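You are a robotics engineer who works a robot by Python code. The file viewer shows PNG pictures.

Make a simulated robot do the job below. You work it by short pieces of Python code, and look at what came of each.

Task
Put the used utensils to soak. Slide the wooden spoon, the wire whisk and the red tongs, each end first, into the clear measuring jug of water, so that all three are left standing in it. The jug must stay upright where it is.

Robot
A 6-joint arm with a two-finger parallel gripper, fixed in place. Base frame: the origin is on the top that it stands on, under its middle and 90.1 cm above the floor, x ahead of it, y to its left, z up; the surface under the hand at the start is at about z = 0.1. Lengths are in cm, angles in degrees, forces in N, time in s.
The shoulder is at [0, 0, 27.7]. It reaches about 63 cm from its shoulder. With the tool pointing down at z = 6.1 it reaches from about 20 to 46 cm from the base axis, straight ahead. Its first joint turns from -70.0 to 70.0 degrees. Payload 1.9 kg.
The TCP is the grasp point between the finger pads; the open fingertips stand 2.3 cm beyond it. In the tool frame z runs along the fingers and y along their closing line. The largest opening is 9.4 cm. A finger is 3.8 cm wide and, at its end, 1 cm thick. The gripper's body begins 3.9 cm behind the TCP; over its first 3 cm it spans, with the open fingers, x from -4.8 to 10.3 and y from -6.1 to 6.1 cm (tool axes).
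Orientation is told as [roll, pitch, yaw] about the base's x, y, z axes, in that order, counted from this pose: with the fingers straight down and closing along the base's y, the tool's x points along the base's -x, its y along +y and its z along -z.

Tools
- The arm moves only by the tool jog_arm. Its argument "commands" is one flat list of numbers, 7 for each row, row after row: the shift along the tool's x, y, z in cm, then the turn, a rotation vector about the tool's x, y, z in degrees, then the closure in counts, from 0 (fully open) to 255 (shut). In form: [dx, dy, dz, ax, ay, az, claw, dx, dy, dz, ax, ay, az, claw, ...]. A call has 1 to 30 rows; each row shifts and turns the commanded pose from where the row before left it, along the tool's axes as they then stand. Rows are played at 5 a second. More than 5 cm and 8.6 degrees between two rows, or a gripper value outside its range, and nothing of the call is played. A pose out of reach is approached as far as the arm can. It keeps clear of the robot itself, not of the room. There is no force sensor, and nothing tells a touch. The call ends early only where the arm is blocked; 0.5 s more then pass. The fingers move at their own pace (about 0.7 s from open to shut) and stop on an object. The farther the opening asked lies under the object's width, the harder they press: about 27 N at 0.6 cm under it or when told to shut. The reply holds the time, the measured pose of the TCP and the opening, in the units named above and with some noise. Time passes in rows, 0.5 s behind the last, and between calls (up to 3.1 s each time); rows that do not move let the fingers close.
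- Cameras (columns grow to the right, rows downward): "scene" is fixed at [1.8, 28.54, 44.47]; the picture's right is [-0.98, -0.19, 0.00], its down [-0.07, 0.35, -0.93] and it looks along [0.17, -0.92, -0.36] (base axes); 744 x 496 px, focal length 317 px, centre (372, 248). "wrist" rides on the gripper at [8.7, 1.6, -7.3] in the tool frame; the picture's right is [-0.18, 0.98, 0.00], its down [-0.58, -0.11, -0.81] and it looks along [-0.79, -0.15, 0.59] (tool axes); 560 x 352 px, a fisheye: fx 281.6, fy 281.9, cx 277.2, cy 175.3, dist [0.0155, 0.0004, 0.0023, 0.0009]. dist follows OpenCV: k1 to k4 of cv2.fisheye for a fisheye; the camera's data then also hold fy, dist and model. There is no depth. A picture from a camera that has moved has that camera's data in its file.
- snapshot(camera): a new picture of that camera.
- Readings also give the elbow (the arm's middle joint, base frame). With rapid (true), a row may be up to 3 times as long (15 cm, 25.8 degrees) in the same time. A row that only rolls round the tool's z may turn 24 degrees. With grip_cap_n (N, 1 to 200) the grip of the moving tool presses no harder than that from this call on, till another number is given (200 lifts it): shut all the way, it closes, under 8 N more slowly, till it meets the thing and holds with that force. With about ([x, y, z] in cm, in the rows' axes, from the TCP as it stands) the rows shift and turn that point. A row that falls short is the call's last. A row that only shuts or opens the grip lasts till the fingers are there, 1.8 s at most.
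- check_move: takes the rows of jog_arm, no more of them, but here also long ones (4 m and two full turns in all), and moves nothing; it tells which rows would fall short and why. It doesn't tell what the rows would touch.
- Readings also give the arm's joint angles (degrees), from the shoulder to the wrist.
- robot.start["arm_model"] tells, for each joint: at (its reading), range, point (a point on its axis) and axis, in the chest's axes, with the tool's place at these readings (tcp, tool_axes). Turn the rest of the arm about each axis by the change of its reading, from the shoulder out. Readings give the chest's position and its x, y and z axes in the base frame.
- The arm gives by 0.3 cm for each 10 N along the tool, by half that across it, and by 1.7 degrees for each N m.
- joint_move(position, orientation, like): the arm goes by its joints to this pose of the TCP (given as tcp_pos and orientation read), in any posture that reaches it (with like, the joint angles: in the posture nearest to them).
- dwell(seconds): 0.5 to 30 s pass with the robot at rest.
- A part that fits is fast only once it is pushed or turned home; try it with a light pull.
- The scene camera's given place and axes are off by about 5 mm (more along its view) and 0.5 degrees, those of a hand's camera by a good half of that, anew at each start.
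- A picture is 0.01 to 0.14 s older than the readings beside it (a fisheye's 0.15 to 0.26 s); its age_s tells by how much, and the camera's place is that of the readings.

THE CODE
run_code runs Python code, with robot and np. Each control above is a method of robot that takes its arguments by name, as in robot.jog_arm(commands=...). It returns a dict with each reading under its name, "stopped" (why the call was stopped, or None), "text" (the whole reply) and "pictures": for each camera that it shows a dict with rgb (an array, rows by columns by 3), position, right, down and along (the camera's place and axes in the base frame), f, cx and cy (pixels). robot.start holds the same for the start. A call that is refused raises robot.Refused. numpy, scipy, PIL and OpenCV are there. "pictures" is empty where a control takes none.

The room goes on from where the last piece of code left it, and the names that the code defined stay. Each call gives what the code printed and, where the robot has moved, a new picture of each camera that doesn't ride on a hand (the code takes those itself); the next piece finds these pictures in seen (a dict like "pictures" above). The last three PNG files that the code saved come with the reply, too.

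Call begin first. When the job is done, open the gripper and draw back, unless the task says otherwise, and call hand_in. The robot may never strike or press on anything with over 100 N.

Request:
begin()

```text
The code runs in /workdir/runs/start0.
t: 0.0
tcp_pos: [17.45, -21.49, 38.33]
orientation: [-0.1, 0.0, 0.1]
width: 9.4
joint angles: [51.0, 11.2, 0.0, 78.3, -35.6, 110.1, -86.6]
elbow: [4.81, -5.91, 52.82]
chest position: [-0.01, 0.05, 27.77]
chest axes: [[1.0, -0.0002, 0.0], [0.0002, 1.0, 0.0], [0.0, 0.0, 1.0]]
at 0 s; pictures: scene
```

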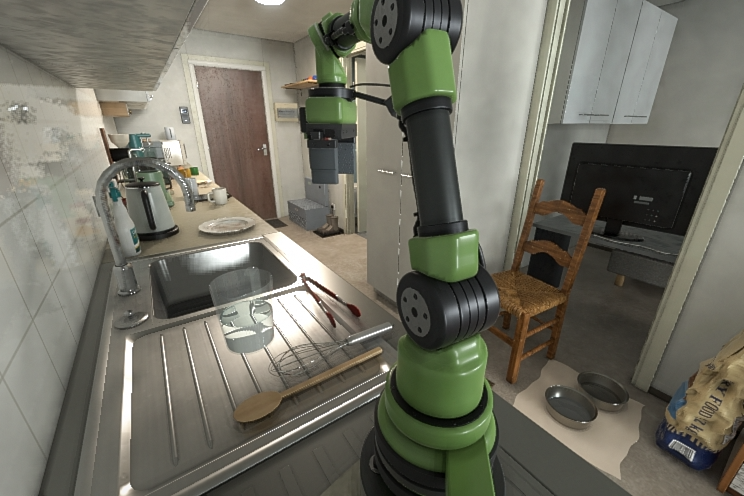

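```python
import json
from PIL import Image
print({k:(v if k!='pictures' else None) for k,v in robot.start.items()})
for k,p in robot.start['pictures'].items():
    print(k,{a:b for a,b in p.items() if a!='rgb'})
r=robot.snapshot(camera='wrist')
print(r['text'])
p=r['pictures']['wrist']
print({a:b for a,b in p.items() if a!='rgb'})
Image.fromarray(p['rgb']).resize((1120,704),Image.LANCZOS).save('w.png')
s=robot.start['pictures']['scene']['rgb']
Image.fromarray(s).crop((180,240,420,440)).resize((1200,1000),Image.LANCZOS).save('s.png')
```

```text
{'stopped': None, 'text': 't: 0.0\ntcp_pos: [17.45, -21.49, 38.33]\norientation: [-0.1, 0.0, 0.1]\nwidth: 9.4\njoint angles: [51.0, 11.2, 0.0, 78.3, -35.6, 110.1, -86.6]\nelbow: [4.81, -5.91, 52.82]\nchest position: [-0.01, 0.05, 27.77]\nchest axes: [[1.0, -0.0002, 0.0], [0.0002, 1.0, 0.0], [0.0, 0.0, 1.0]]', 't': 0.0, 'tcp_pos': [17.45, -21.49, 38.33], 'orientation': [-0.1, 0.0, 0.1], 'width': 9.4, 'joint angles': [51.0, 11.2, 0.0, 78.3, -35.6, 110.1, -86.6], 'elbow': [4.81, -5.91, 52.82], 'chest position': [-0.01, 0.05, 27.77], 'chest axes': [[1.0, -0.0002, 0.0], [0.0002, 1.0, 0.0], [0.0, 0.0, 1.0]], 'pictures': None, 'arm_model': {'at': [50.99, 11.23, 0.0, 78.3, -35.59, 110.13, -86.56], 'range': [[-68.0, 68.0], [-84.0, 118.0], [0.0, 0.0], [2.0, 147.0], [-164.0, 164.0], [-164.0, 164.0], [-172.0, 172.0]], 'point': [[0.0, 0.0, -10.7], [0.0, 0.0, 0.0], [0.95, -1.17, 7.58], [4.66, -5.75, 24.79], [8.73, -10.77, 27.28], [17.39, -21.47, 27.39], [17.39, -21.47, 21.39]], 'axis': [[0.0, 0.0, -1.0], [0.777, 0.6295, 0.0], [0.0, 0.0, 0.0], [0.777, 0.6295, 0.0], [0.6295, -0.777, 0.0081], [0.8646, 0.0515, -0.4999], [0.0004, 0.0, -1.0]], 'slides': [False, False, False, False, False, False, False], 'tcp': [17.4, -21.46, 10.69], 'tool_axes': [[-1.0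, 0.0005, -0.0004], [0.0005, 1.0, 0.0], [0.0004, 0.0, -1.0]]}}
scene {'position': array([ 1.8 , 28.54, 44.47]), 'right': array([-0.9825, -0.1863,  0.    ]), 'down': array([-0.0669,  0.3531, -0.9332]), 'along': array([ 0.1738, -0.9169, -0.3594]), 'f': 317.2, 'cx': 372.0, 'cy': 248.0, 'age_s': 0.039}
wrist {'position': array([  8.82, -19.88,  45.8 ]), 'right': array([0.1844, 0.9829, 0.    ]), 'down': array([ 0.5798, -0.1088,  0.8074]), 'along': array([ 0.7935, -0.1489, -0.59  ]), 'f': 281.6, 'cx': 277.2, 'cy': 175.3, 'fy': 281.9, 'dist': array([0.0155, 0.0004, 0.0023, 0.0009]), 'model': 'fisheye', 'age_s': 0.223}
taken
{'position': array([  8.82, -19.88,  45.8 ]), 'right': array([0.1844, 0.9829, 0.    ]), 'down': array([ 0.5798, -0.1088,  0.8074]), 'along': array([ 0.7935, -0.1489, -0.59  ]), 'f': 281.6, 'cx': 277.2, 'cy': 175.3, 'fy': 281.9, 'dist': array([0.0155, 0.0004, 0.0023, 0.0009]), 'model': 'fisheye', 'age_s': 0.223}
at 0 s; pictures: w.png, s.png
```

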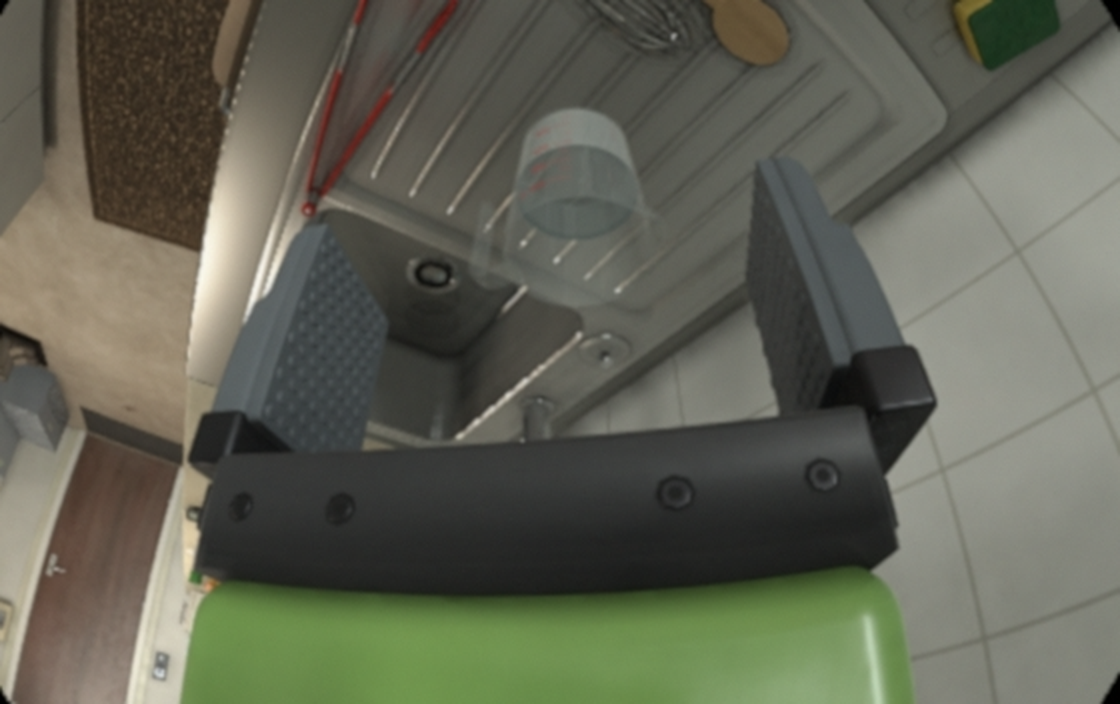

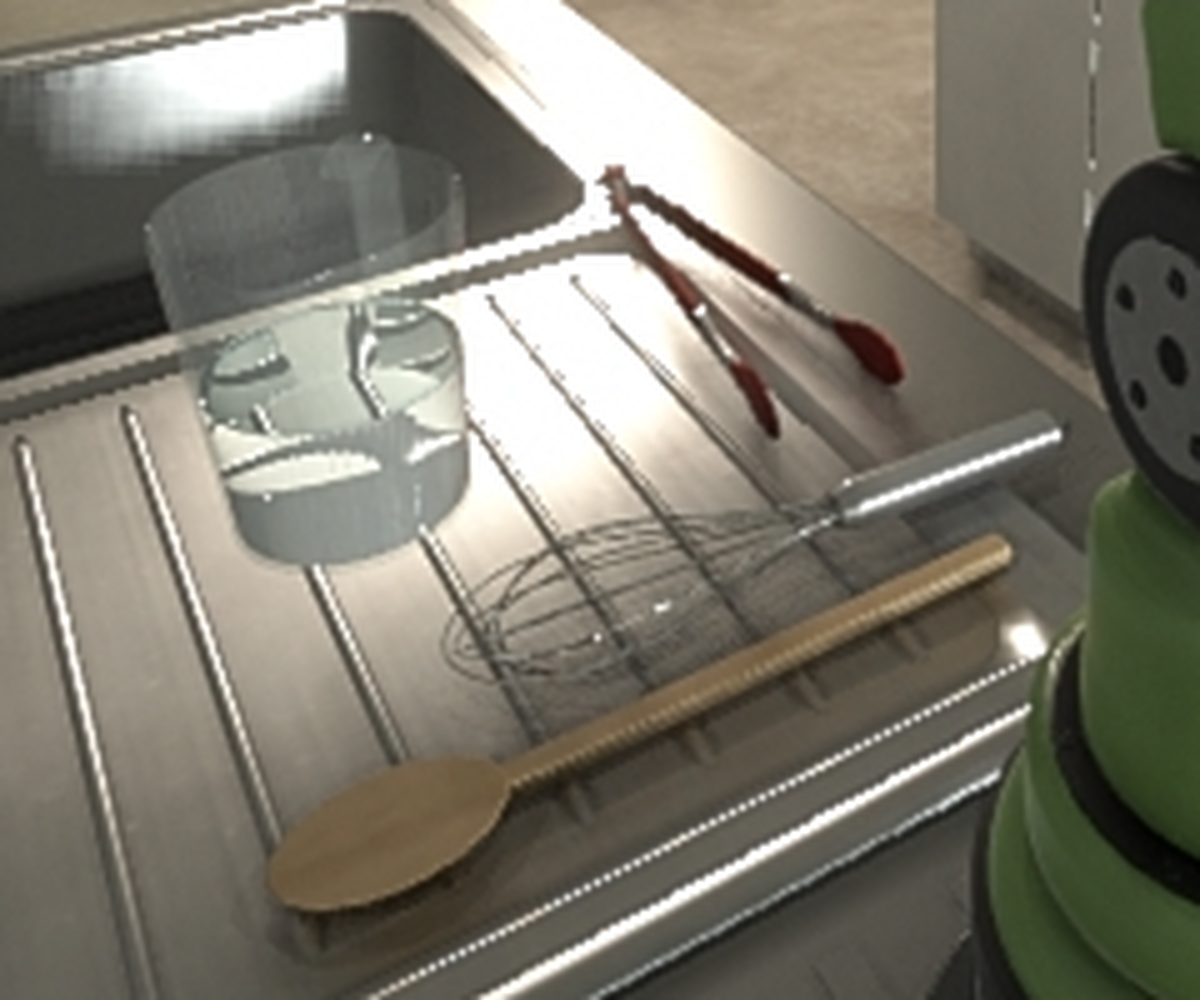

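```python
import cv2
from scipy.spatial.transform import Rotation as Rot
np.set_printoptions(precision=2,suppress=True,linewidth=150)
def ray(p,u,v):
    if p.get('model')=='fisheye':
        K=np.array([[p['f'],0,p['cx']],[0,p['fy'],p['cy']],[0,0,1.]])
        x=(u-p['cx'])/p['f']; y=(v-p['cy'])/p['fy']
        td=np.hypot(x,y); th=td; k=p['dist']
        for i in range(20):
            th=td/(1+k[0]*th**2+k[1]*th**4+k[2]*th**6+k[3]*th**8)
        s=np.sin(th)/max(td,1e-9)
        d=np.array([x*s,y*s,np.cos(th)])
    else:
        d=np.array([(u-p['cx'])/p['f'],(v-p['cy'])/p['f'],1.]); d/=np.linalg.norm(d)
    return np.array(p['position'],float), d[0]*p['right']+d[1]*p['down']+d[2]*p['along']
def onz(p,u,v,z):
    o,d=ray(p,u,v); return o+d*(z-o[2])/d[2]
def proj(p,X):
    X=np.atleast_2d(np.array(X,float))-p['position']
    x=X@p['right'];y=X@p['down'];z=X@p['along']
    if p.get('model')=='fisheye':
        r=np.hypot(x,y); th=np.arctan2(r,z);k=p['dist']
        td=th*(1+k[0]*th**2+k[1]*th**4+k[2]*th**6+k[3]*th**8)
        return np.stack([p['cx']+p['f']*td*x/np.maximum(r,1e-9),p['cy']+p['fy']*td*y/np.maximum(r,1e-9)],-1)
    return np.stack([p['cx']+p['f']*x/z,p['cy']+p['f']*y/z],-1)
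def tri(obs):
    A=np.zeros((3,3));b=np.zeros(3)
    rs=[ray(*o) for o in obs]
    for o,d in rs:
        d=d/np.linalg.norm(d);M=np.eye(3)-np.outer(d,d);A+=M;b+=M@o
    X=np.linalg.solve(A,b)
    return X,[round(float(np.linalg.norm(np.cross(X-o,d))),2) for o,d in rs]
S0=robot.start['pictures']['scene']; W0=p
def sc(u,v): return (180+(u+.5)/5-.5,240+(v+.5)/5-.5)
for n,(u,v),z in [('spoon tip',(272,885),1),('spoon neck',(510,780),1),('spoon end',(1005,548),1),('whisk tip',(445,640),3),('whisk neck',(840,505),1.5),('whisk end',(1058,425),1),('tong hinge',(612,175),1),('tong a',(772,435),1),('tong b',(895,380),1),('jug bottom front',(335,565),0.3)]:
    print(n,onz(S0,*sc(u,v),z))
print(tri([(S0,*sc(612,175)),(W0,309/2,209/2)]))
print(tri([(S0,*sc(272,885)),(W0,775/2,60/2)]))
print(onz(W0,578/2,108/2,0.3))
```

```text
spoon tip [30.55 -4.4   1.  ]
spoon neck [24.95 -9.77  1.  ]
spoon end [ 10.12 -25.     1.  ]
whisk tip [ 29.14 -13.62   3.  ]
whisk neck [ 17.43 -25.83   1.5 ]
whisk end [  9.1  -34.12   1.  ]
tong hinge [ 40.04 -55.51   1.  ]
tong a [ 22.03 -30.86   1.  ]
tong b [ 17.45 -36.38   1.  ]
jug bottom front [ 37.56 -19.58   0.3 ]
(array([ 37.56, -50.41,   3.56]), [0.18, 0.18])
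(array([30.99, -4.7 ,  0.66]), [0.18, 0.18])
[ 34.25 -22.5    0.3 ]
at 0 s; pictures: none, as the robot has not moved
```

```python
from scipy.optimize import least_squares
AM=robot.start['arm_model']; CH=np.array([0,0,27.7])
R0=np.diag([-1.,1,-1])
def rpy2R(o): return Rot.from_euler('xyz',o,degrees=True).as_matrix()@R0
def R2rpy(R): return Rot.from_matrix(R@R0.T).as_euler('xyz',degrees=True)
PT=np.array(AM['point']);AX=np.array(AM['axis']);AT=np.array(AM['at']);RG=np.array(AM['range'])
def fk(q,full=False):
    R=np.eye(3);t=np.zeros(3);pts=[]
    for i in range(7):
        pts.append(R@PT[i]+t+CH)
        if i==2: continue
        Ri=Rot.from_rotvec(AX[i]/np.linalg.norm(AX[i])*np.radians(q[i]-AT[i])).as_matrix()
        t=t+R@(PT[i]-Ri@PT[i]);R=R@Ri
    P=R@np.array(AM['tcp'])+t+CH
    Rt=R@np.array(AM['tool_axes']).T
    return (P,Rt,np.array(pts)) if full else (P,Rt)
IDX=[0,1,3,4,5,6]
def ik(P,R,q0):
    def f(x):
        q=np.zeros(7);q[IDX]=x;p_,r_=fk(q)
        return np.r_[p_-P,20*Rot.from_matrix(r_@R.T).as_rotvec()]
    x0=np.clip(np.array(q0,float)[IDX],RG[IDX,0]+.01,RG[IDX,1]-.01)
    s=least_squares(f,x0,bounds=(RG[IDX,0],RG[IDX,1]))
    q=np.zeros(7);q[IDX]=s.x
    return q,float(np.linalg.norm(s.fun))
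ST={'r':robot.start,'claw':0}
def cur():
    r=ST['r'];return np.array(r['tcp_pos'],float),rpy2R(r['orientation'])
def rows_to(P0,Ra,P1,Rb,claw,step=2.5,astep=6.0):
    rv=Rot.from_matrix(Ra.T@Rb).as_rotvec()
    n=int(max(1,np.ceil(np.linalg.norm(P1-P0)/step),np.ceil(np.degrees(np.linalg.norm(rv))/astep)))
    rows=[];R=Ra.copy();dR=Rot.from_rotvec(rv/n).as_matrix()
    for i in range(n):
        rows.append(list(R.T@((P1-P0)/n))+list(np.degrees(rv/n))+[claw]);R=R@dR
    return rows
def show(r):
    print('t',r.get('t'),'tcp',r['tcp_pos'],'ori',r['orientation'],'w',r['width'],'q',r['joint angles'],'stopped',r['stopped'])
def play(rows,**kw):
    for i in range(0,len(rows),30):
        r=robot.jog_arm(commands=[float(x) for row in rows[i:i+30] for x in row],**kw);ST['r']=r
        if r['stopped']: print(r['text']);break
    show(r);return r
def plan(wps,claw=None,step=2.5,astep=6.0):
    claw=ST['claw'] if claw is None else claw
    P,R=cur();rows=[]
    for P1,R1 in wps:
        P1=np.array(P1,float);rows+=rows_to(P,R,P1,R1,claw,step,astep);P,R=P1,R1
    return rows
def simq(rows,verbose=True):
    P,R=cur();q=np.array(ST['r']['joint angles']);out=[]
    for row in rows:
        P=P+R@np.array(row[:3]);R=R@Rot.from_rotvec(np.radians(row[3:6])).as_matrix()
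        q2,e=ik(P,R,q);out.append((q2,e,np.abs(q2-q).max(),P,R));q=q2
    if verbose: print('rows',len(rows),'maxerr %.2f'%max(o[1] for o in out),'maxdq %.1f'%max(o[2] for o in out),'qend',q)
    return out
def chk(rows):
    r=robot.check_move(commands=[float(x) for row in rows[:30] for x in row]);print(r['text'])
def go(wps,claw=None,step=2.5,astep=6.0,**kw):
    rows=plan(wps,claw,step,astep);o=simq(rows)
    if max(x[1] for x in o)>0.6: print('NOT REACHABLE by model');return None
    if claw is not None: ST['claw']=claw
    return play(rows,**kw)
PICS={}
def snap(name,cam='wrist',scale=2):
    p=robot.snapshot(camera=cam)['pictures'][cam];PICS[name]=p
    im=Image.fromarray(p['rgb']);im.resize((im.width*scale,im.height*scale),Image.LANCZOS).save(name+'.png');return p
print(fk(AT))
for n,(u,v) in dict(rib_a=(163,336),rib_b=(175,460),wall1=(60,440),wall2=(100,265),front1=(360,300),front2=(290,238),tapbase=(128,292)).items(): print(n,onz(S0,u,v,0))
print('tap base',tri([(S0,128,292),(W0,540/2,408/2)]))
Image.fromarray(S0['rgb']).crop((0,0,372,300)).resize((1240,1000),Image.LANCZOS).save('s.png')
```

```text
(array([ 17.4 , -21.46,  38.39]), array([[-1.,  0.,  0.],
       [ 0.,  1.,  0.],
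       [-0.,  0., -1.]]))
rib_a [ 59.53 -21.53   0.  ]
rib_b [35.24  2.97  0.  ]
wall1 [54.71  3.52  0.  ]
wall2 [111.8  -51.64   0.  ]
front1 [ 19.16 -45.4    0.  ]
front2 [ 59.74 -90.04   0.  ]
tapbase [ 85.52 -37.38  -0.  ]
tap base (array([ 84.2 , -36.35,   0.69]), [0.01, 0.01])
at 0 s; pictures: s.png
```

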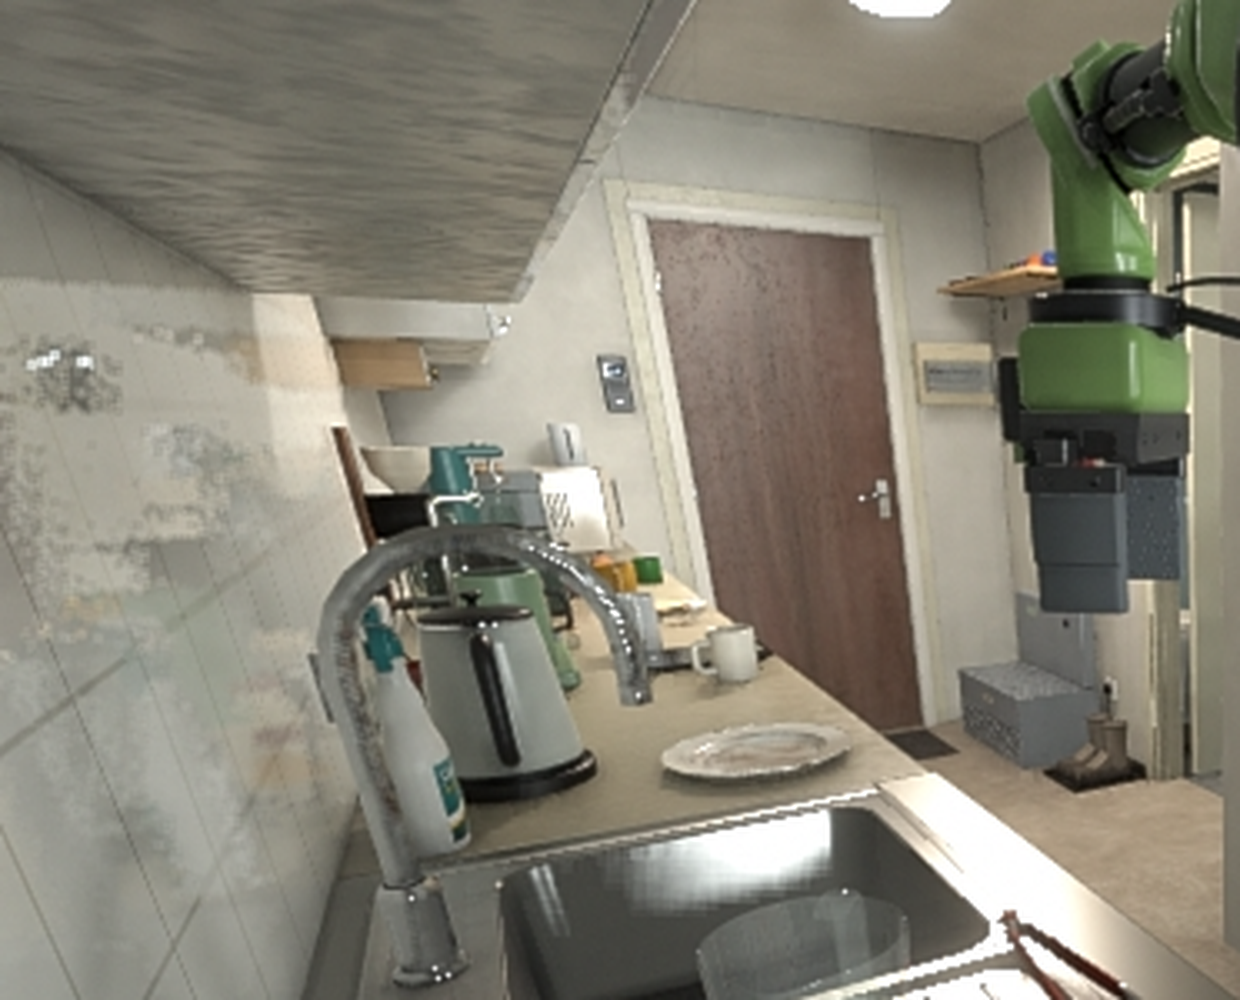

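```python
ea=np.array([1,-1,0])/2**.5; eb=np.array([1,1,0])/2**.5; ez=np.array([0,0,1.])
def onplane(p,u,v,n,c):
    o,d=ray(p,u,v);return o+d*(c-o@n)/(d@n)
for uv in [(0,45),(75,87)]:
    X=onplane(S0,*uv,eb,42);print(X)
zc=X[2]
for uv in [(208,0),(157,90)]:
    X=onz(S0,*uv,zc);print(X,X@ea,X@eb)
# view pose
for P,o in [((22,-22,30),(0,25,-45)),((22,-22,30),(0,35,-45)),((20,-20,30),(0,35,0)),((20,-20,30),(0,35,45))]:
    R=rpy2R(o);print(o,R[:,2],R@np.array([-.79,-.15,.59]),ik(np.array(P),R,AT))
```

```text
[ 91.29 -31.89  60.02]
[ 160.86 -101.47   60.59]
[ 33.76 -19.2   60.59] 37.44667524748614 10.292886615975846
[ 135.26 -119.2    60.59] 179.92696472258166 11.354008840084951
(0, 25, -45) [-0.3   0.3  -0.91] [ 0.22 -0.44 -0.87] (array([ 45.01,  38.13,   0.  ,  62.45, -48.16, 131.74, -48.16]), 1.2943129087475782e-14)
(0, 35, -45) [-0.41  0.41 -0.82] [ 0.11 -0.32 -0.94] (array([ 45.01,  46.27,   0.  ,  50.77, -73.82, 163.47, -73.82]), 2.0128865111680103e-14)
(0, 35, 0) [-0.57  0.   -0.82] [ 0.31 -0.15 -0.94] (array([ 34.08,  32.29,   0.  ,  77.3 , -62.51, 124.35, -75.86]), 4.835081735841531e-12)
(0, 35, 45) [-0.41 -0.41 -0.82] [ 0.32  0.11 -0.94] (array([ 26.3 ,  19.52,   0.  ,  98.87, -61.18,  91.72, -86.11]), 1.178456951651148e-14)
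at 0 s; pictures: none, as the robot has not moved
```

```python
r=go([((19,-21,31),rpy2R((0,28,-20)))])
p=snap('v1')
```

```text
rows 6 maxerr 0.00 maxdq 4.8 qend [ 41.94  30.72   0.    74.19 -54.95 126.29 -66.24]
t 1.8 tcp [19.01, -20.94, 31.08] ori [-0.2, 27.9, -20.1] w 9.4 q [41.8, 30.4, 0.0, 74.7, -54.8, 126.0, -65.9] stopped None
at 2 s; pictures: scene, v1.png
```

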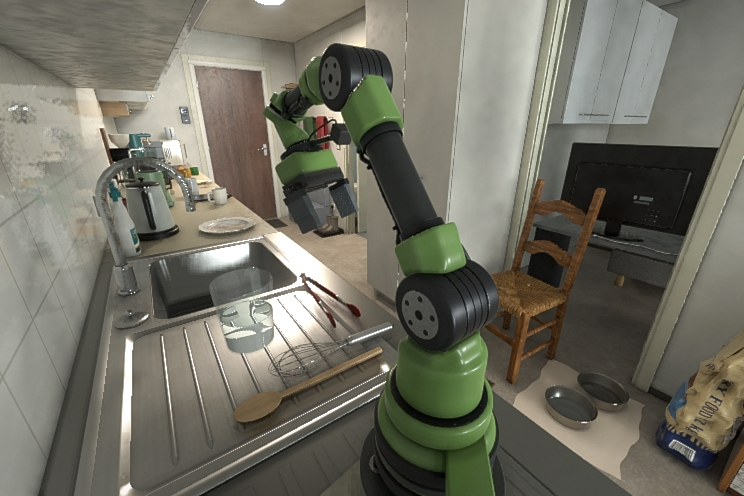

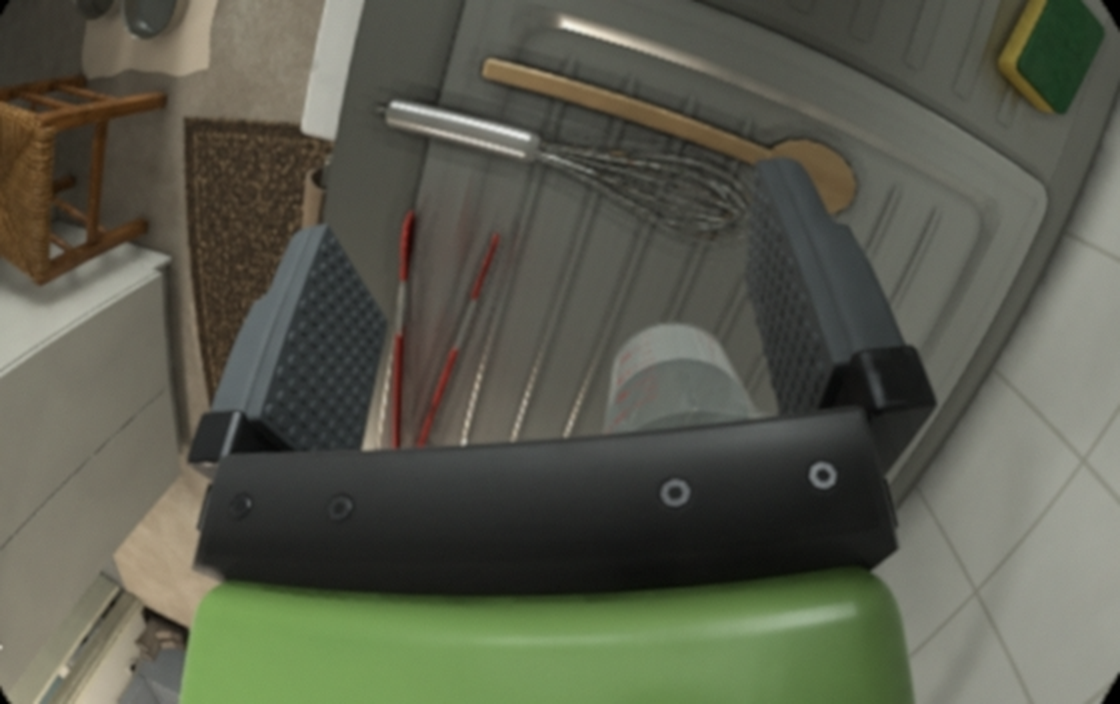

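```python
r=go([((25,-29,25),rpy2R((0,10,-45)))]);p=snap('v2')
r=go([((29,-20,25),rpy2R((0,12,-25)))]);p=snap('v3')
r=go([((19,-20,19),rpy2R((0,-5,-10)))]);p=snap('v4')
```

```text
rows 6 maxerr 0.00 maxdq 4.7 qend [ 48.95  48.28   0.    53.01 -35.05 107.64 -38.23]
t 3.6 tcp [24.86, -29.02, 24.84] ori [0.1, 10.2, -45.4] w 9.4 q [49.1, 48.6, 0.0, 52.6, -35.1, 108.0, -38.3] stopped None
rows 4 maxerr 0.00 maxdq 6.3 qend [ 33.75  40.91   0.    67.94 -32.57  99.87 -39.07]
t 5.0 tcp [29.0, -19.9, 25.32] ori [0.1, 12.1, -24.5] w 9.4 q [33.7, 40.6, 0.0, 68.2, -32.7, 100.0, -39.5] stopped None
rows 5 maxerr 0.00 maxdq 14.3 qend [ 48.36  23.2    0.   120.1   -4.12  38.19 -52.87]
t 6.5 tcp [19.0, -20.0, 18.78] ori [-0.1, -5.2, -10.3] w 9.4 q [48.5, 23.5, 0.0, 120.5, -3.6, 37.0, -52.5] stopped None
at 7 s; pictures: scene, v2.png, v3.png, v4.png
```

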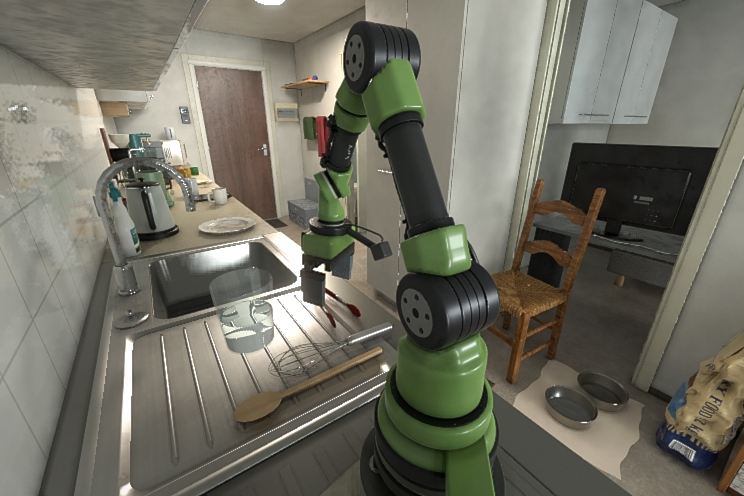

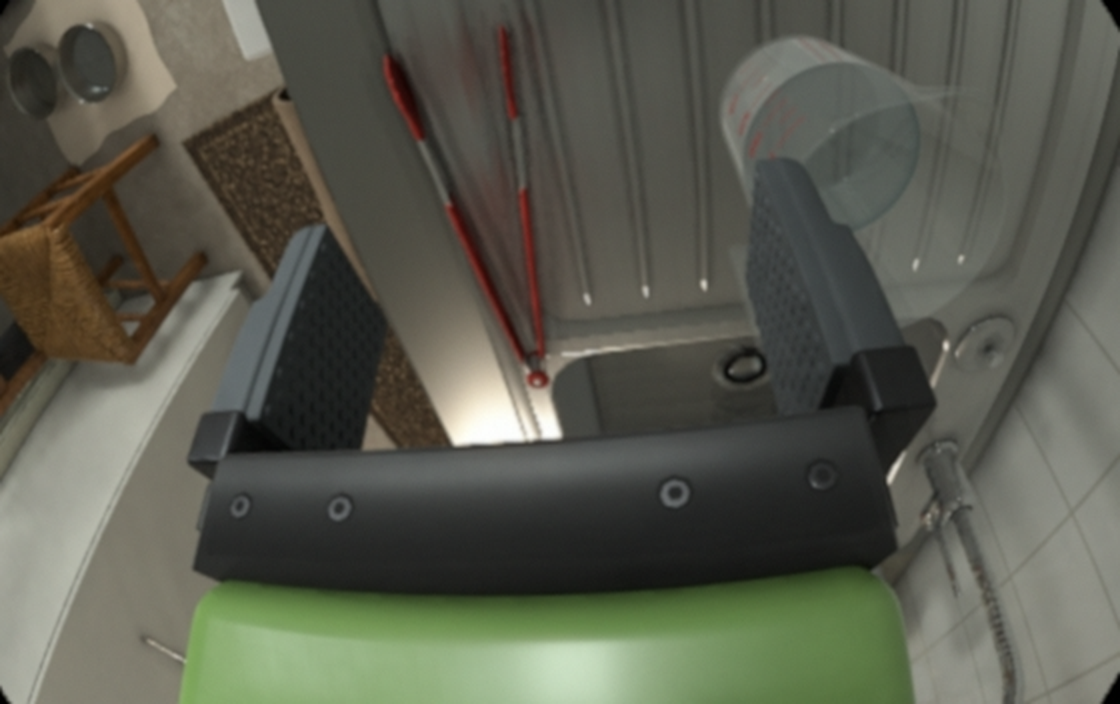

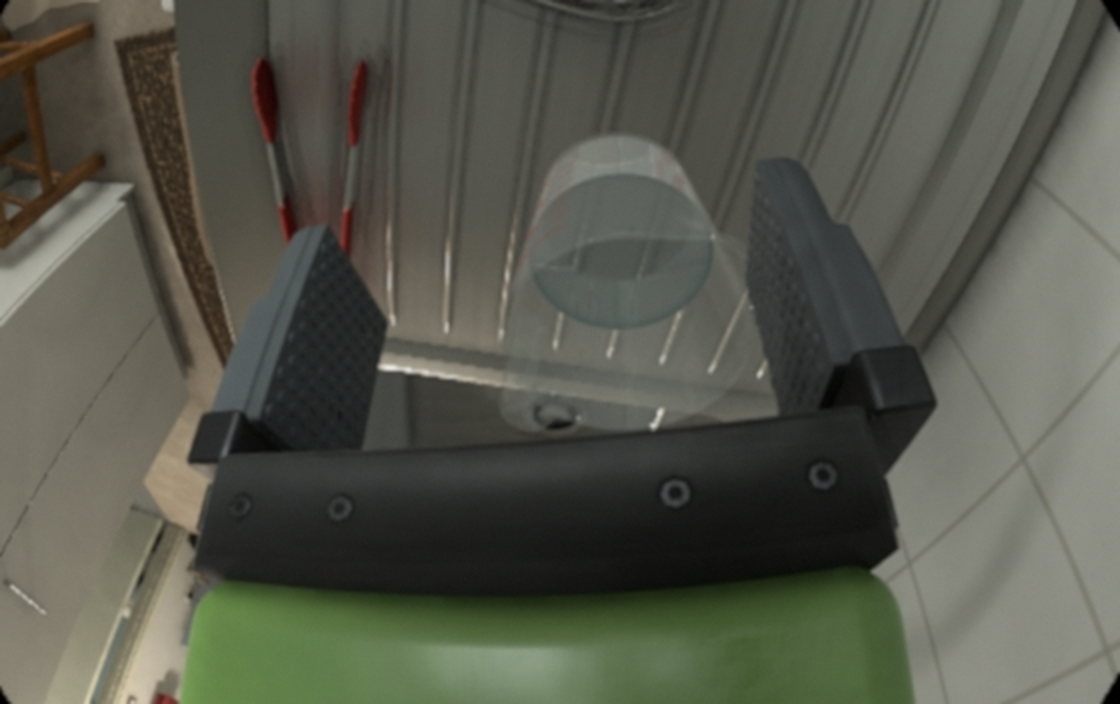

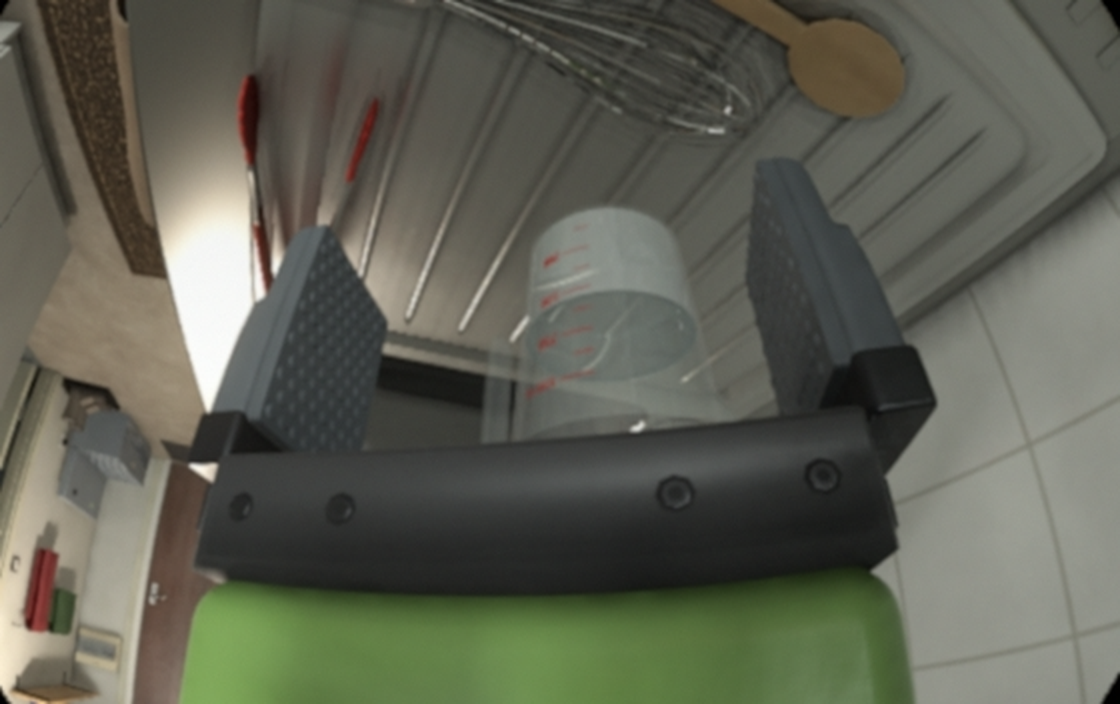

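```python
PICS['w0']=W0;PICS['s0']=S0
def w2(n,u,v): return (PICS[n],(u+.5)/2-.5,(v+.5)/2-.5)
print('ring',tri([w2('w0',309,209),w2('v2',537,379),(S0,*sc(612,175))]))
print('tipA',tri([w2('v1',498,233),w2('v2',503,28),w2('v3',363,60),w2('v4',377,98),(S0,*sc(775,436))]))
print('tipB',tri([w2('v1',412,212),w2('v2',388,55),w2('v3',262,58),w2('v4',251,74),(S0,*sc(897,382))]))
print('tipA w',tri([w2('v1',498,233),w2('v2',503,28),w2('v3',363,60),w2('v4',377,98)]))
print('tipB w',tri([w2('v1',412,212),w2('v2',388,55),w2('v3',262,58),w2('v4',251,74)]))
print('redA',tri([w2('v1',455,350),w2('v2',523,190),w2('v3',348,211),(S0,*sc(697,308))]))
print('redB',tri([w2('v1',399,336),w2('v2',451,205),w2('v3',284,204),w2('v4',258,226),(S0,*sc(782,285))]))
print('spoon end',tri([w2('v1',484,68),(S0,*sc(1005,548))]))
print('spoon neck',tri([w2('v1',770,157),w2('v4',797,35),(S0,*sc(510,780))]))
print('spoon tip',tri([w2('v4',897,95),w2('w0',778,58),(S0,*sc(275,888))]))
print('whisk end',tri([w2('v1',388,112),(S0,*sc(1055,425))]))
print('whisk neck',tri([w2('v1',535,148),(S0,*sc(840,503))]))
print('whisk tip',tri([w2('v1',745,210),w2('v4',748,118),(S0,*sc(447,650))]))
def enh(n,box,scale=5,lo=1,hi=99):
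    a=PICS[n]['rgb'][box[1]:box[3],box[0]:box[2]].astype(float)
    l,h=np.percentile(a,[lo,hi]);a=np.clip((a-l)/(h-l),0,1)*255
    return Image.fromarray(a.astype(np.uint8)).resize(((box[2]-box[0])*scale,(box[3]-box[1])*scale),Image.BICUBIC)
enh('w0',(220,40,350,170),7,5,95).save('a.png');enh('v3',(230,55,400,225),6,10,97).save('b.png');enh('v2',(350,5,520,175),6,10,97).save('c.png')
```

```text
ring (array([ 37.39, -50.43,   3.58]), [0.11, 0.23, 0.33])
tipA (array([ 21.29, -29.92,   1.5 ]), [0.61, 0.3, 0.3, 0.13, 0.32])
tipB (array([ 16.6 , -34.55,   2.03]), [0.6, 0.2, 0.32, 0.05, 0.33])
tipA w (array([ 21.29, -30.13,   0.86]), [0.54, 0.26, 0.24, 0.25])
tipB w (array([ 16.5 , -34.87,   1.39]), [0.51, 0.13, 0.27, 0.24])
redA (array([ 27.62, -37.26,   3.12]), [0.78, 0.25, 0.63, 0.33])
redB (array([ 24.4 , -40.86,   2.89]), [0.69, 0.22, 0.6, 0.17, 0.16])
spoon end (array([  9.91, -24.4 ,   1.54]), [0.12, 0.12])
spoon neck (array([24.84, -9.62,  1.23]), [0.16, 0.19, 0.04])
spoon tip (array([30.44, -4.31,  0.92]), [0.45, 0.43, 0.06])
whisk end (array([  8.9 , -31.7 ,   2.68]), [0.05, 0.05])
whisk neck (array([ 16.7 , -23.9 ,   3.17]), [0.17, 0.17])
whisk tip (array([ 27.8 , -12.98,   3.17]), [0.82, 0.2, 0.82])
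at 7 s; pictures: a.png, b.png, c.png
```

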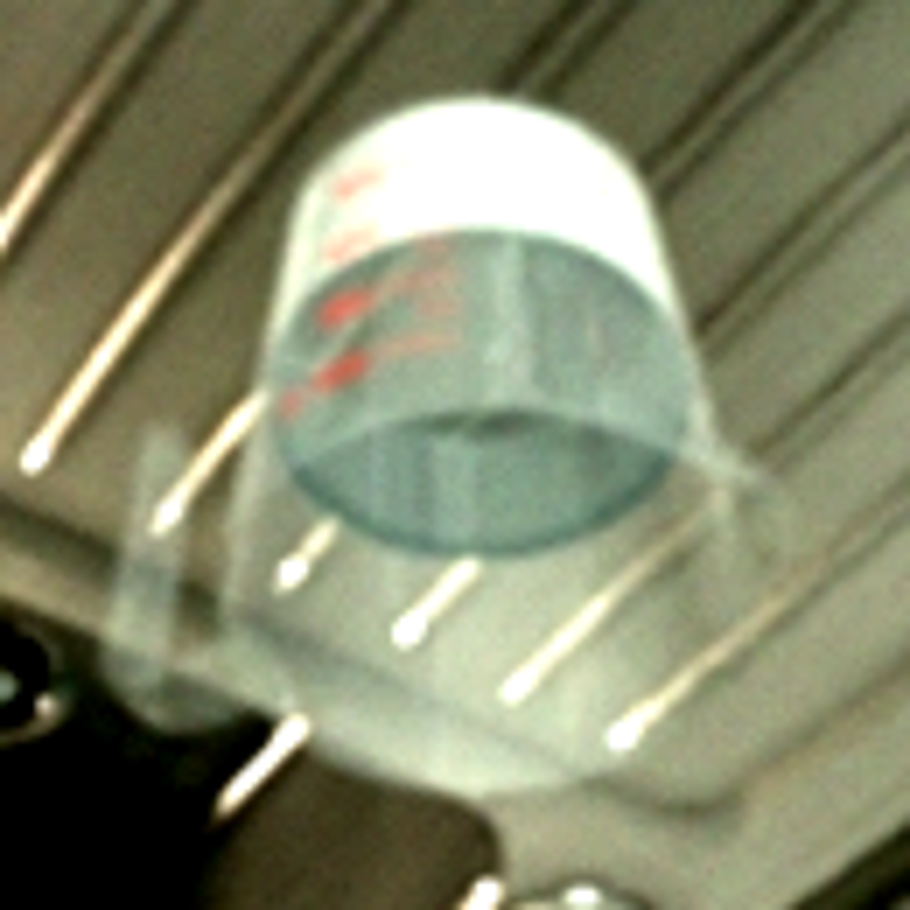

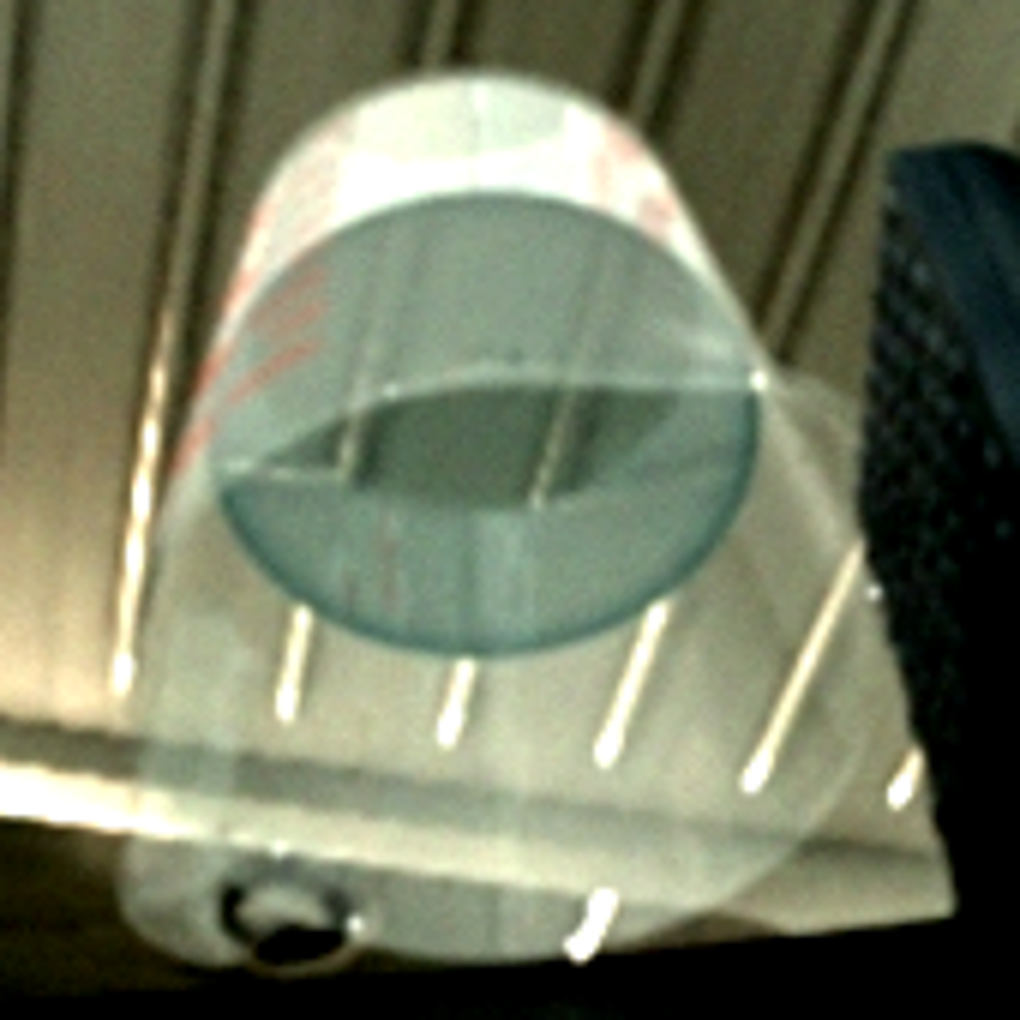

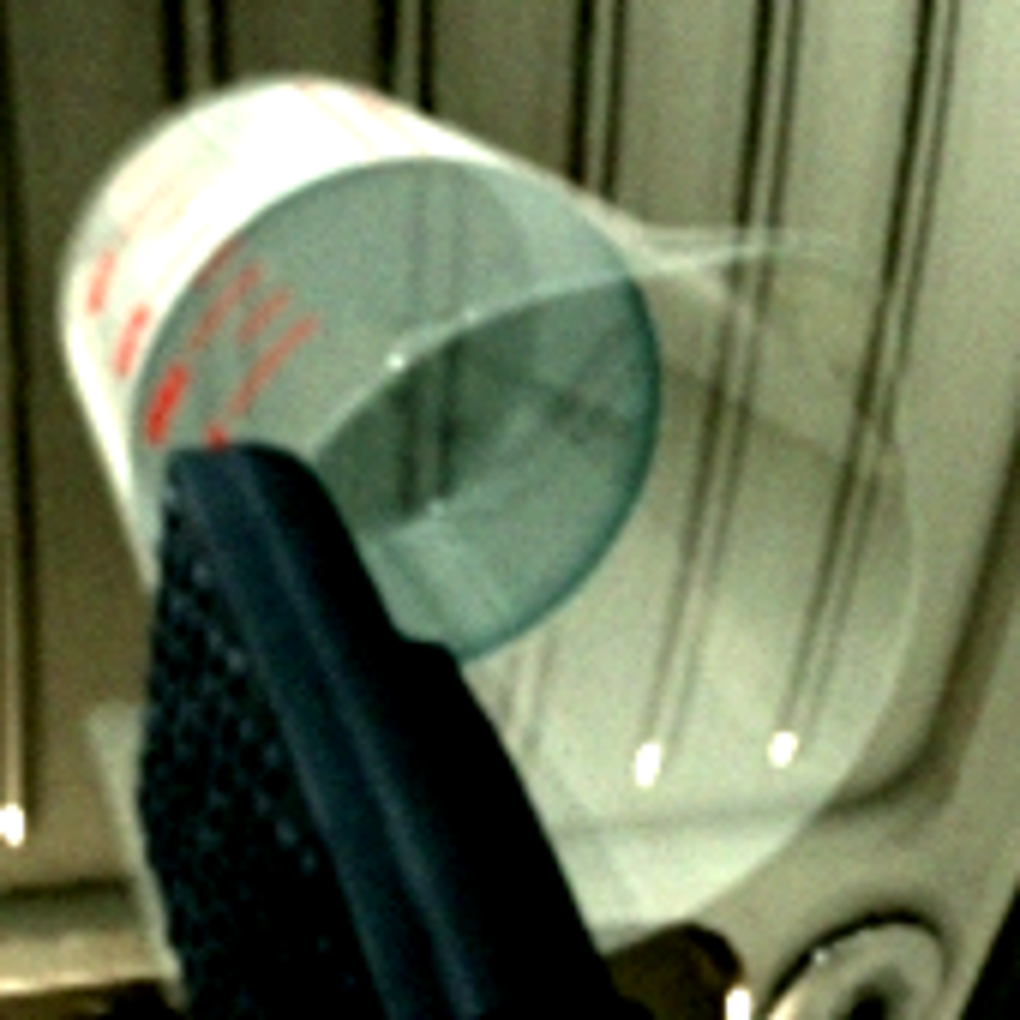

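```python
def cr(n,box,s,pts): return [(PICS[n],box[0]+(u+.5)/s-.5,box[1]+(v+.5)/s-.5) for u,v in pts]
A=('w0',(220,40),7);B=('v3',(230,55),6);C=('v2',(350,5),6);Sx=('s0',(180,240),5)
rim=cr(*A,[(300,450),(400,412),(480,402),(580,412),(480,795),(380,775),(580,780),(222,600)])+cr(*B,[(250,455),(390,390),(500,368),(830,805),(730,895),(620,950),(870,700),(160,560)])+cr(*C,[(397,360),(470,317),(560,288),(915,560),(890,710),(800,845),(700,915)])+cr(*Sx,[(148,232),(200,183),(280,153),(440,160),(465,190),(440,225),(350,266)])
wat=cr(*A,[(480,230),(480,558),(272,390),(690,390),(340,525),(630,520),(350,265),(620,265)])+cr(*B,[(490,190),(480,660),(760,420),(210,460),(300,610),(680,590),(330,240),(660,240)])+cr(*C,[(430,157),(660,380),(600,560),(480,660),(135,400),(250,220),(580,215)])
bot=cr(*A,[(480,96),(380,122),(580,122),(305,190),(635,175)])+cr(*B,[(480,72),(370,100),(580,92),(290,170),(650,150)])+cr(*C,[(300,75),(200,98),(110,190),(65,300)])+cr(*Sx,[(330,566),(260,550),(400,545),(450,508)])
def fitc(obs,z0):
    def f(x): return [np.hypot(*(onz(p,u,v,x[2])[:2]-x[:2]))-x[3] for p,u,v in obs]
    s=least_squares(f,[39,-24,z0,5]);print(s.x,np.round(s.fun,2));return s.x
RIM=fitc(rim,14);WAT=fitc(wat,7);BOT=fitc(bot,0.5)
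```

```text
[ 38.67 -23.53  14.91   5.95] [ 0.22  0.06 -0.01 -0.03 -0.01 -0.18 -0.1  -0.1  -0.04  0.12  0.3   0.17 -0.    0.02  0.16 -0.32  0.06 -0.02 -0.14 -0.48 -0.14  0.11  0.03  0.12
  0.04  0.24 -0.07  0.03 -0.04 -0.02]
[ 39.76 -23.61   5.84   5.46] [-0.28  0.01 -0.09 -0.22  0.21  0.25 -0.14 -0.18  0.3  -0.19  0.15 -0.04 -0.07  0.03  0.12  0.29 -0.05 -0.16 -0.1   0.09  0.21  0.09 -0.2 ]
[ 38.76 -23.31   1.43   5.21] [ 0.15  0.12 -0.03  0.12 -0.31  0.25 -0.03  0.37 -0.38  0.24 -0.26 -0.05 -0.07  0.16  0.2  -0.31  0.04 -0.22]
at 7 s; pictures: none, as the robot has not moved
```

```python
JC=np.array([38.8,-23.5,0])
sp_end=np.array([9.9,-24.4,1.5]);sp_tip=np.array([30.44,-4.31,0.92])
d=(sp_tip-sp_end);d[2]=0;d/=np.linalg.norm(d);yaw=np.degrees(np.arctan2(d[1],d[0]))
G=sp_end+6.0*d;print(G,yaw)
Rg=rpy2R((0,0,yaw))
print(ik(np.array([G[0],G[1],3.0]),Rg,ST['r']['joint angles']))
r=go([((G[0]+2,G[1]-1,17),Rg),((G[0],G[1],11),Rg)],claw=170)
p=snap('g1')
```

```text
[ 14.19 -20.2    1.5 ] 44.365443105970144
(array([ 54.92,  56.22,   0.  , 125.17,   0.57,  -1.6 , -99.05]), 2.0998750356500947e-12)
rows 13 maxerr 0.00 maxdq 7.1 qend [  54.92   37.11    0.    129.     -4.05   16.05 -103.3 ]
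t 9.7 tcp [14.15, -20.28, 11.05] ori [0.2, -0.1, 44.1] w 3.14 q [54.9, 36.9, 0.0, 128.9, -4.3, 16.6, -103.2] stopped None
at 10 s; pictures: scene, g1.png
```

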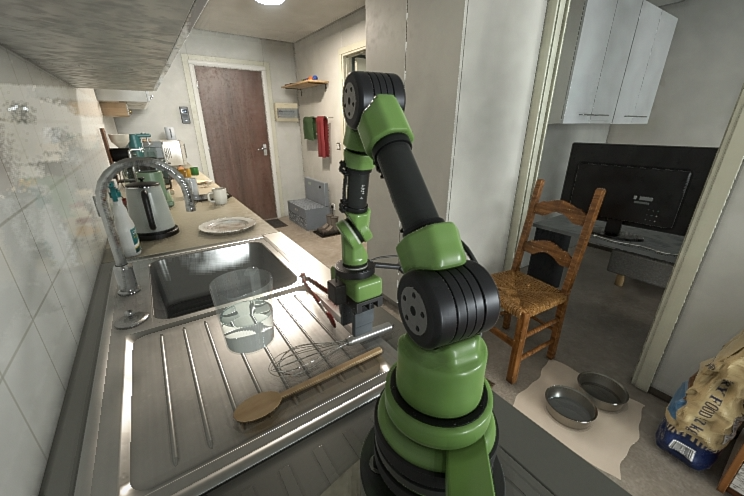

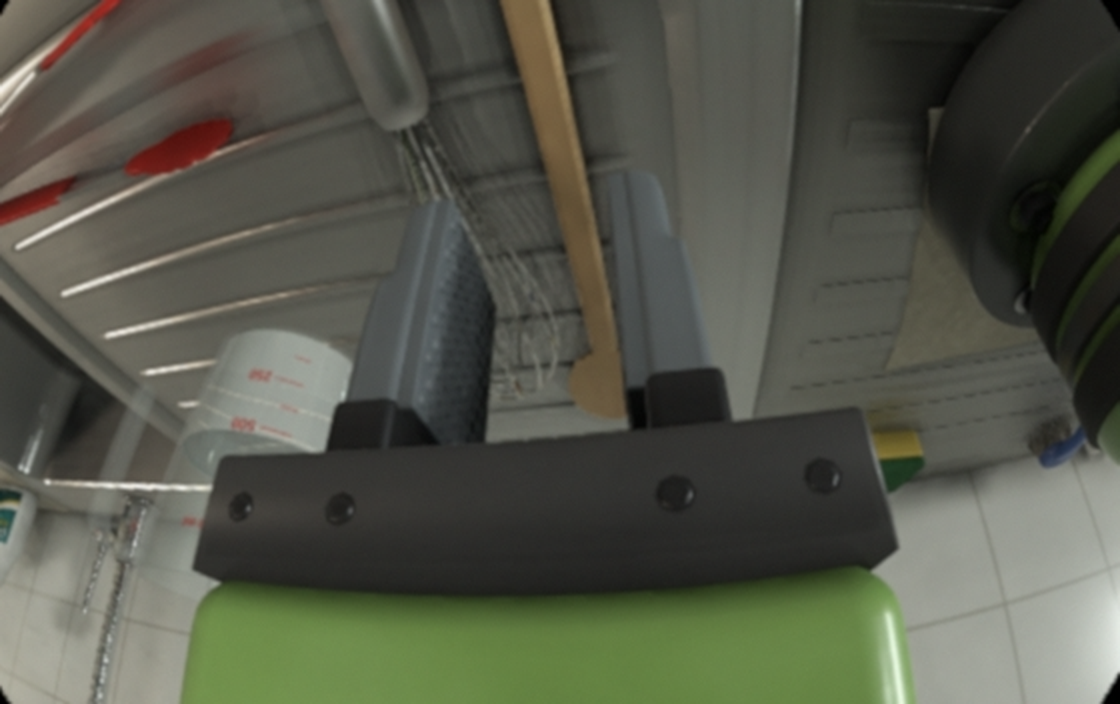

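```python
from PIL import ImageDraw
def overlay(n,lines,scale=2,box=None,out='o.png'):
    p=PICS[n];im=Image.fromarray(p['rgb'])
    box=box or (0,0,im.width,im.height)
    im=im.crop(box).resize(((box[2]-box[0])*scale,(box[3]-box[1])*scale),Image.LANCZOS);dr=ImageDraw.Draw(im)
    for L,c in lines:
        uv=(proj(p,L)-np.array(box[:2])+.5)*scale-.5
        if len(uv)==1: dr.ellipse([uv[0,0]-3,uv[0,1]-3,uv[0,0]+3,uv[0,1]+3],outline=c)
        else: dr.line([tuple(x) for x in uv],fill=c)
    im.save(out)
def seg(a,b,n=12): return np.linspace(np.array(a,float),np.array(b,float),n)
def circ(c,z,r): 
    t=np.linspace(0,2*np.pi,49);return np.stack([c[0]+r*np.cos(t),c[1]+r*np.sin(t),z+0*t],-1)
def fingers(P,R,w):
    return [(np.array([P+R@np.array(x) for x in [(1.9,s*w/2,-2),(1.9,s*w/2,2.3),(-1.9,s*w/2,2.3),(-1.9,s*w/2,-2)]]),'cyan') for s in(-1,1)]
P,R=cur()
for uv in [(503,0),(549,0),(541,150),(580,150),(574,280),(603,280)]:
    X=onz(*w2('g1',*uv),1.3);print(uv,X,R.T@(X-P))
for uv in [(330,20),(400,10),(368,110),(428,100)]:
    X=onz(*w2('g1',*uv),2.7);print('whisk',uv,X,R.T@(X-P))
print('neck',tri([w2('g1',602,350),w2('v1',770,157),w2('v4',797,35),(S0,*sc(510,780))]))
print('rib ends',tri([w2('g1',17,248),w2('v2',588,302),w2('v3',392,323),w2('w0',374,177)]),tri([w2('g1',64,295),w2('v2',646,296),w2('v3',447,332),w2('w0',412,194),w2('v4',408,320)]))
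overlay('g1',fingers(P,R,3.14)+[(seg(sp_end,sp_tip),'red'),(circ(JC,14.9,6),'yellow'),(circ(JC,0.7,5.1),'yellow')])
```

```text
(503, 0) [ 12.38 -23.27   1.3 ] [ 3.37 -0.95  9.74]
(549, 0) [ 11.64 -22.1    1.3 ] [3.09 0.4  9.75]
(541, 150) [ 16.53 -19.24   1.3 ] [-2.41 -0.94  9.75]
(580, 150) [ 15.75 -18.07   1.3 ] [-2.67  0.43  9.76]
(574, 280) [ 21.48 -14.33   1.3 ] [-9.39 -0.86  9.76]
(603, 280) [ 20.76 -13.25   1.3 ] [-9.62  0.41  9.77]
whisk (330, 20) [ 14.86 -27.59   2.7 ] [ 4.59 -5.78  8.32]
whisk (400, 10) [ 13.64 -25.83   2.7 ] [ 4.24 -3.66  8.33]
whisk (368, 110) [ 17.25 -25.33   2.7 ] [ 1.3  -5.81  8.33]
whisk (428, 100) [ 15.97 -23.76   2.7 ] [ 1.13 -3.8   8.33]
neck (array([24.96, -9.71,  1.12]), [0.3, 0.31, 0.07, 0.07])
rib ends (array([ 38.19, -44.47,  -0.89]), [0.19, 0.41, 0.18, 0.04]) (array([ 41.49, -41.28,  -0.92]), [0.37, 0.44, 0.33, 0.1, 0.18])
at 10 s; pictures: o.png
```

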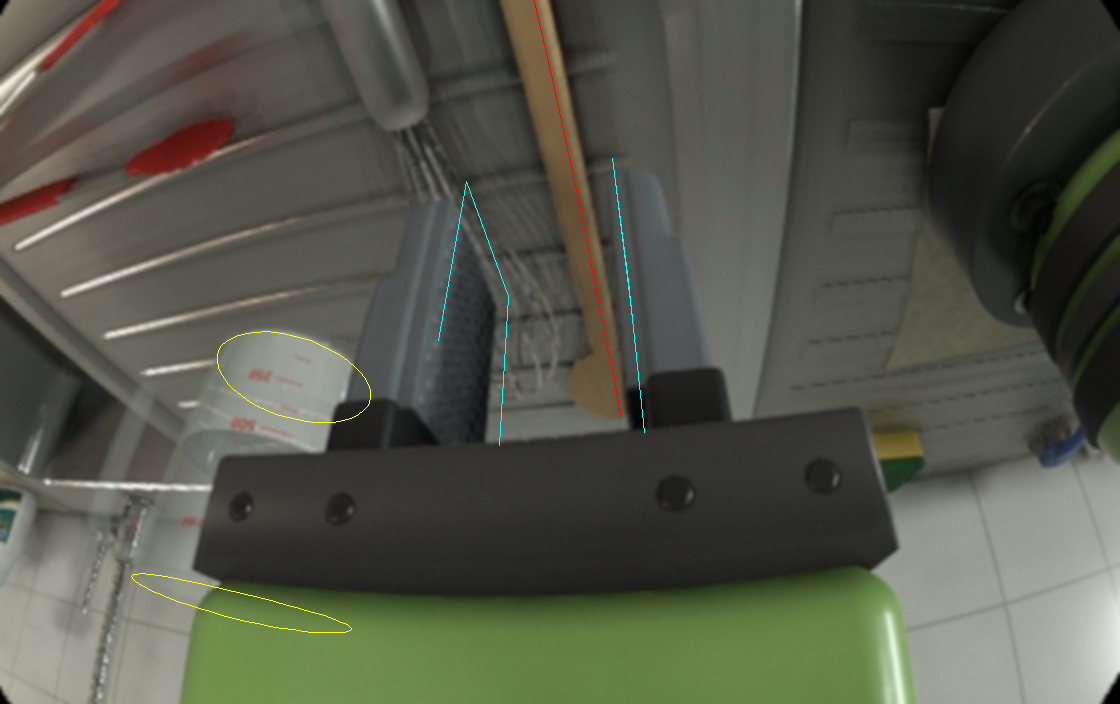

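```python
G2=np.array([14.15,-20.28,0])+Rg@np.array([0,-0.12,0])
r=go([((G2[0],G2[1],4.6),Rg)],step=1.5)
p=snap('g2')
P,R=cur()
for uv in [(570,70),(600,165)]:
    X=onz(*w2('g1',*uv),0.4);print(uv,X,R.T@(X-P))
p=snap('s1','scene');enh('s1',(300,280,420,400),8,0,100).save('a.png')
```

```text
rows 5 maxerr 0.00 maxdq 3.3 qend [ 55.05  52.43   0.   126.07  -0.59   1.73 -99.69]
t 11.2 tcp [14.51, -20.47, 4.52] ori [-0.2, 0.2, 44.7] w 3.14 q [54.7, 52.5, 0.0, 126.0, -7.4, 1.6, -92.9] stopped None
(570, 70) [ 13.65 -19.93   0.4 ] [0.22 1.   4.12]
(600, 165) [ 16.35 -16.66   0.4 ] [-4.    1.42  4.1 ]
at 11 s; pictures: scene, g2.png, s1.png, a.png
```

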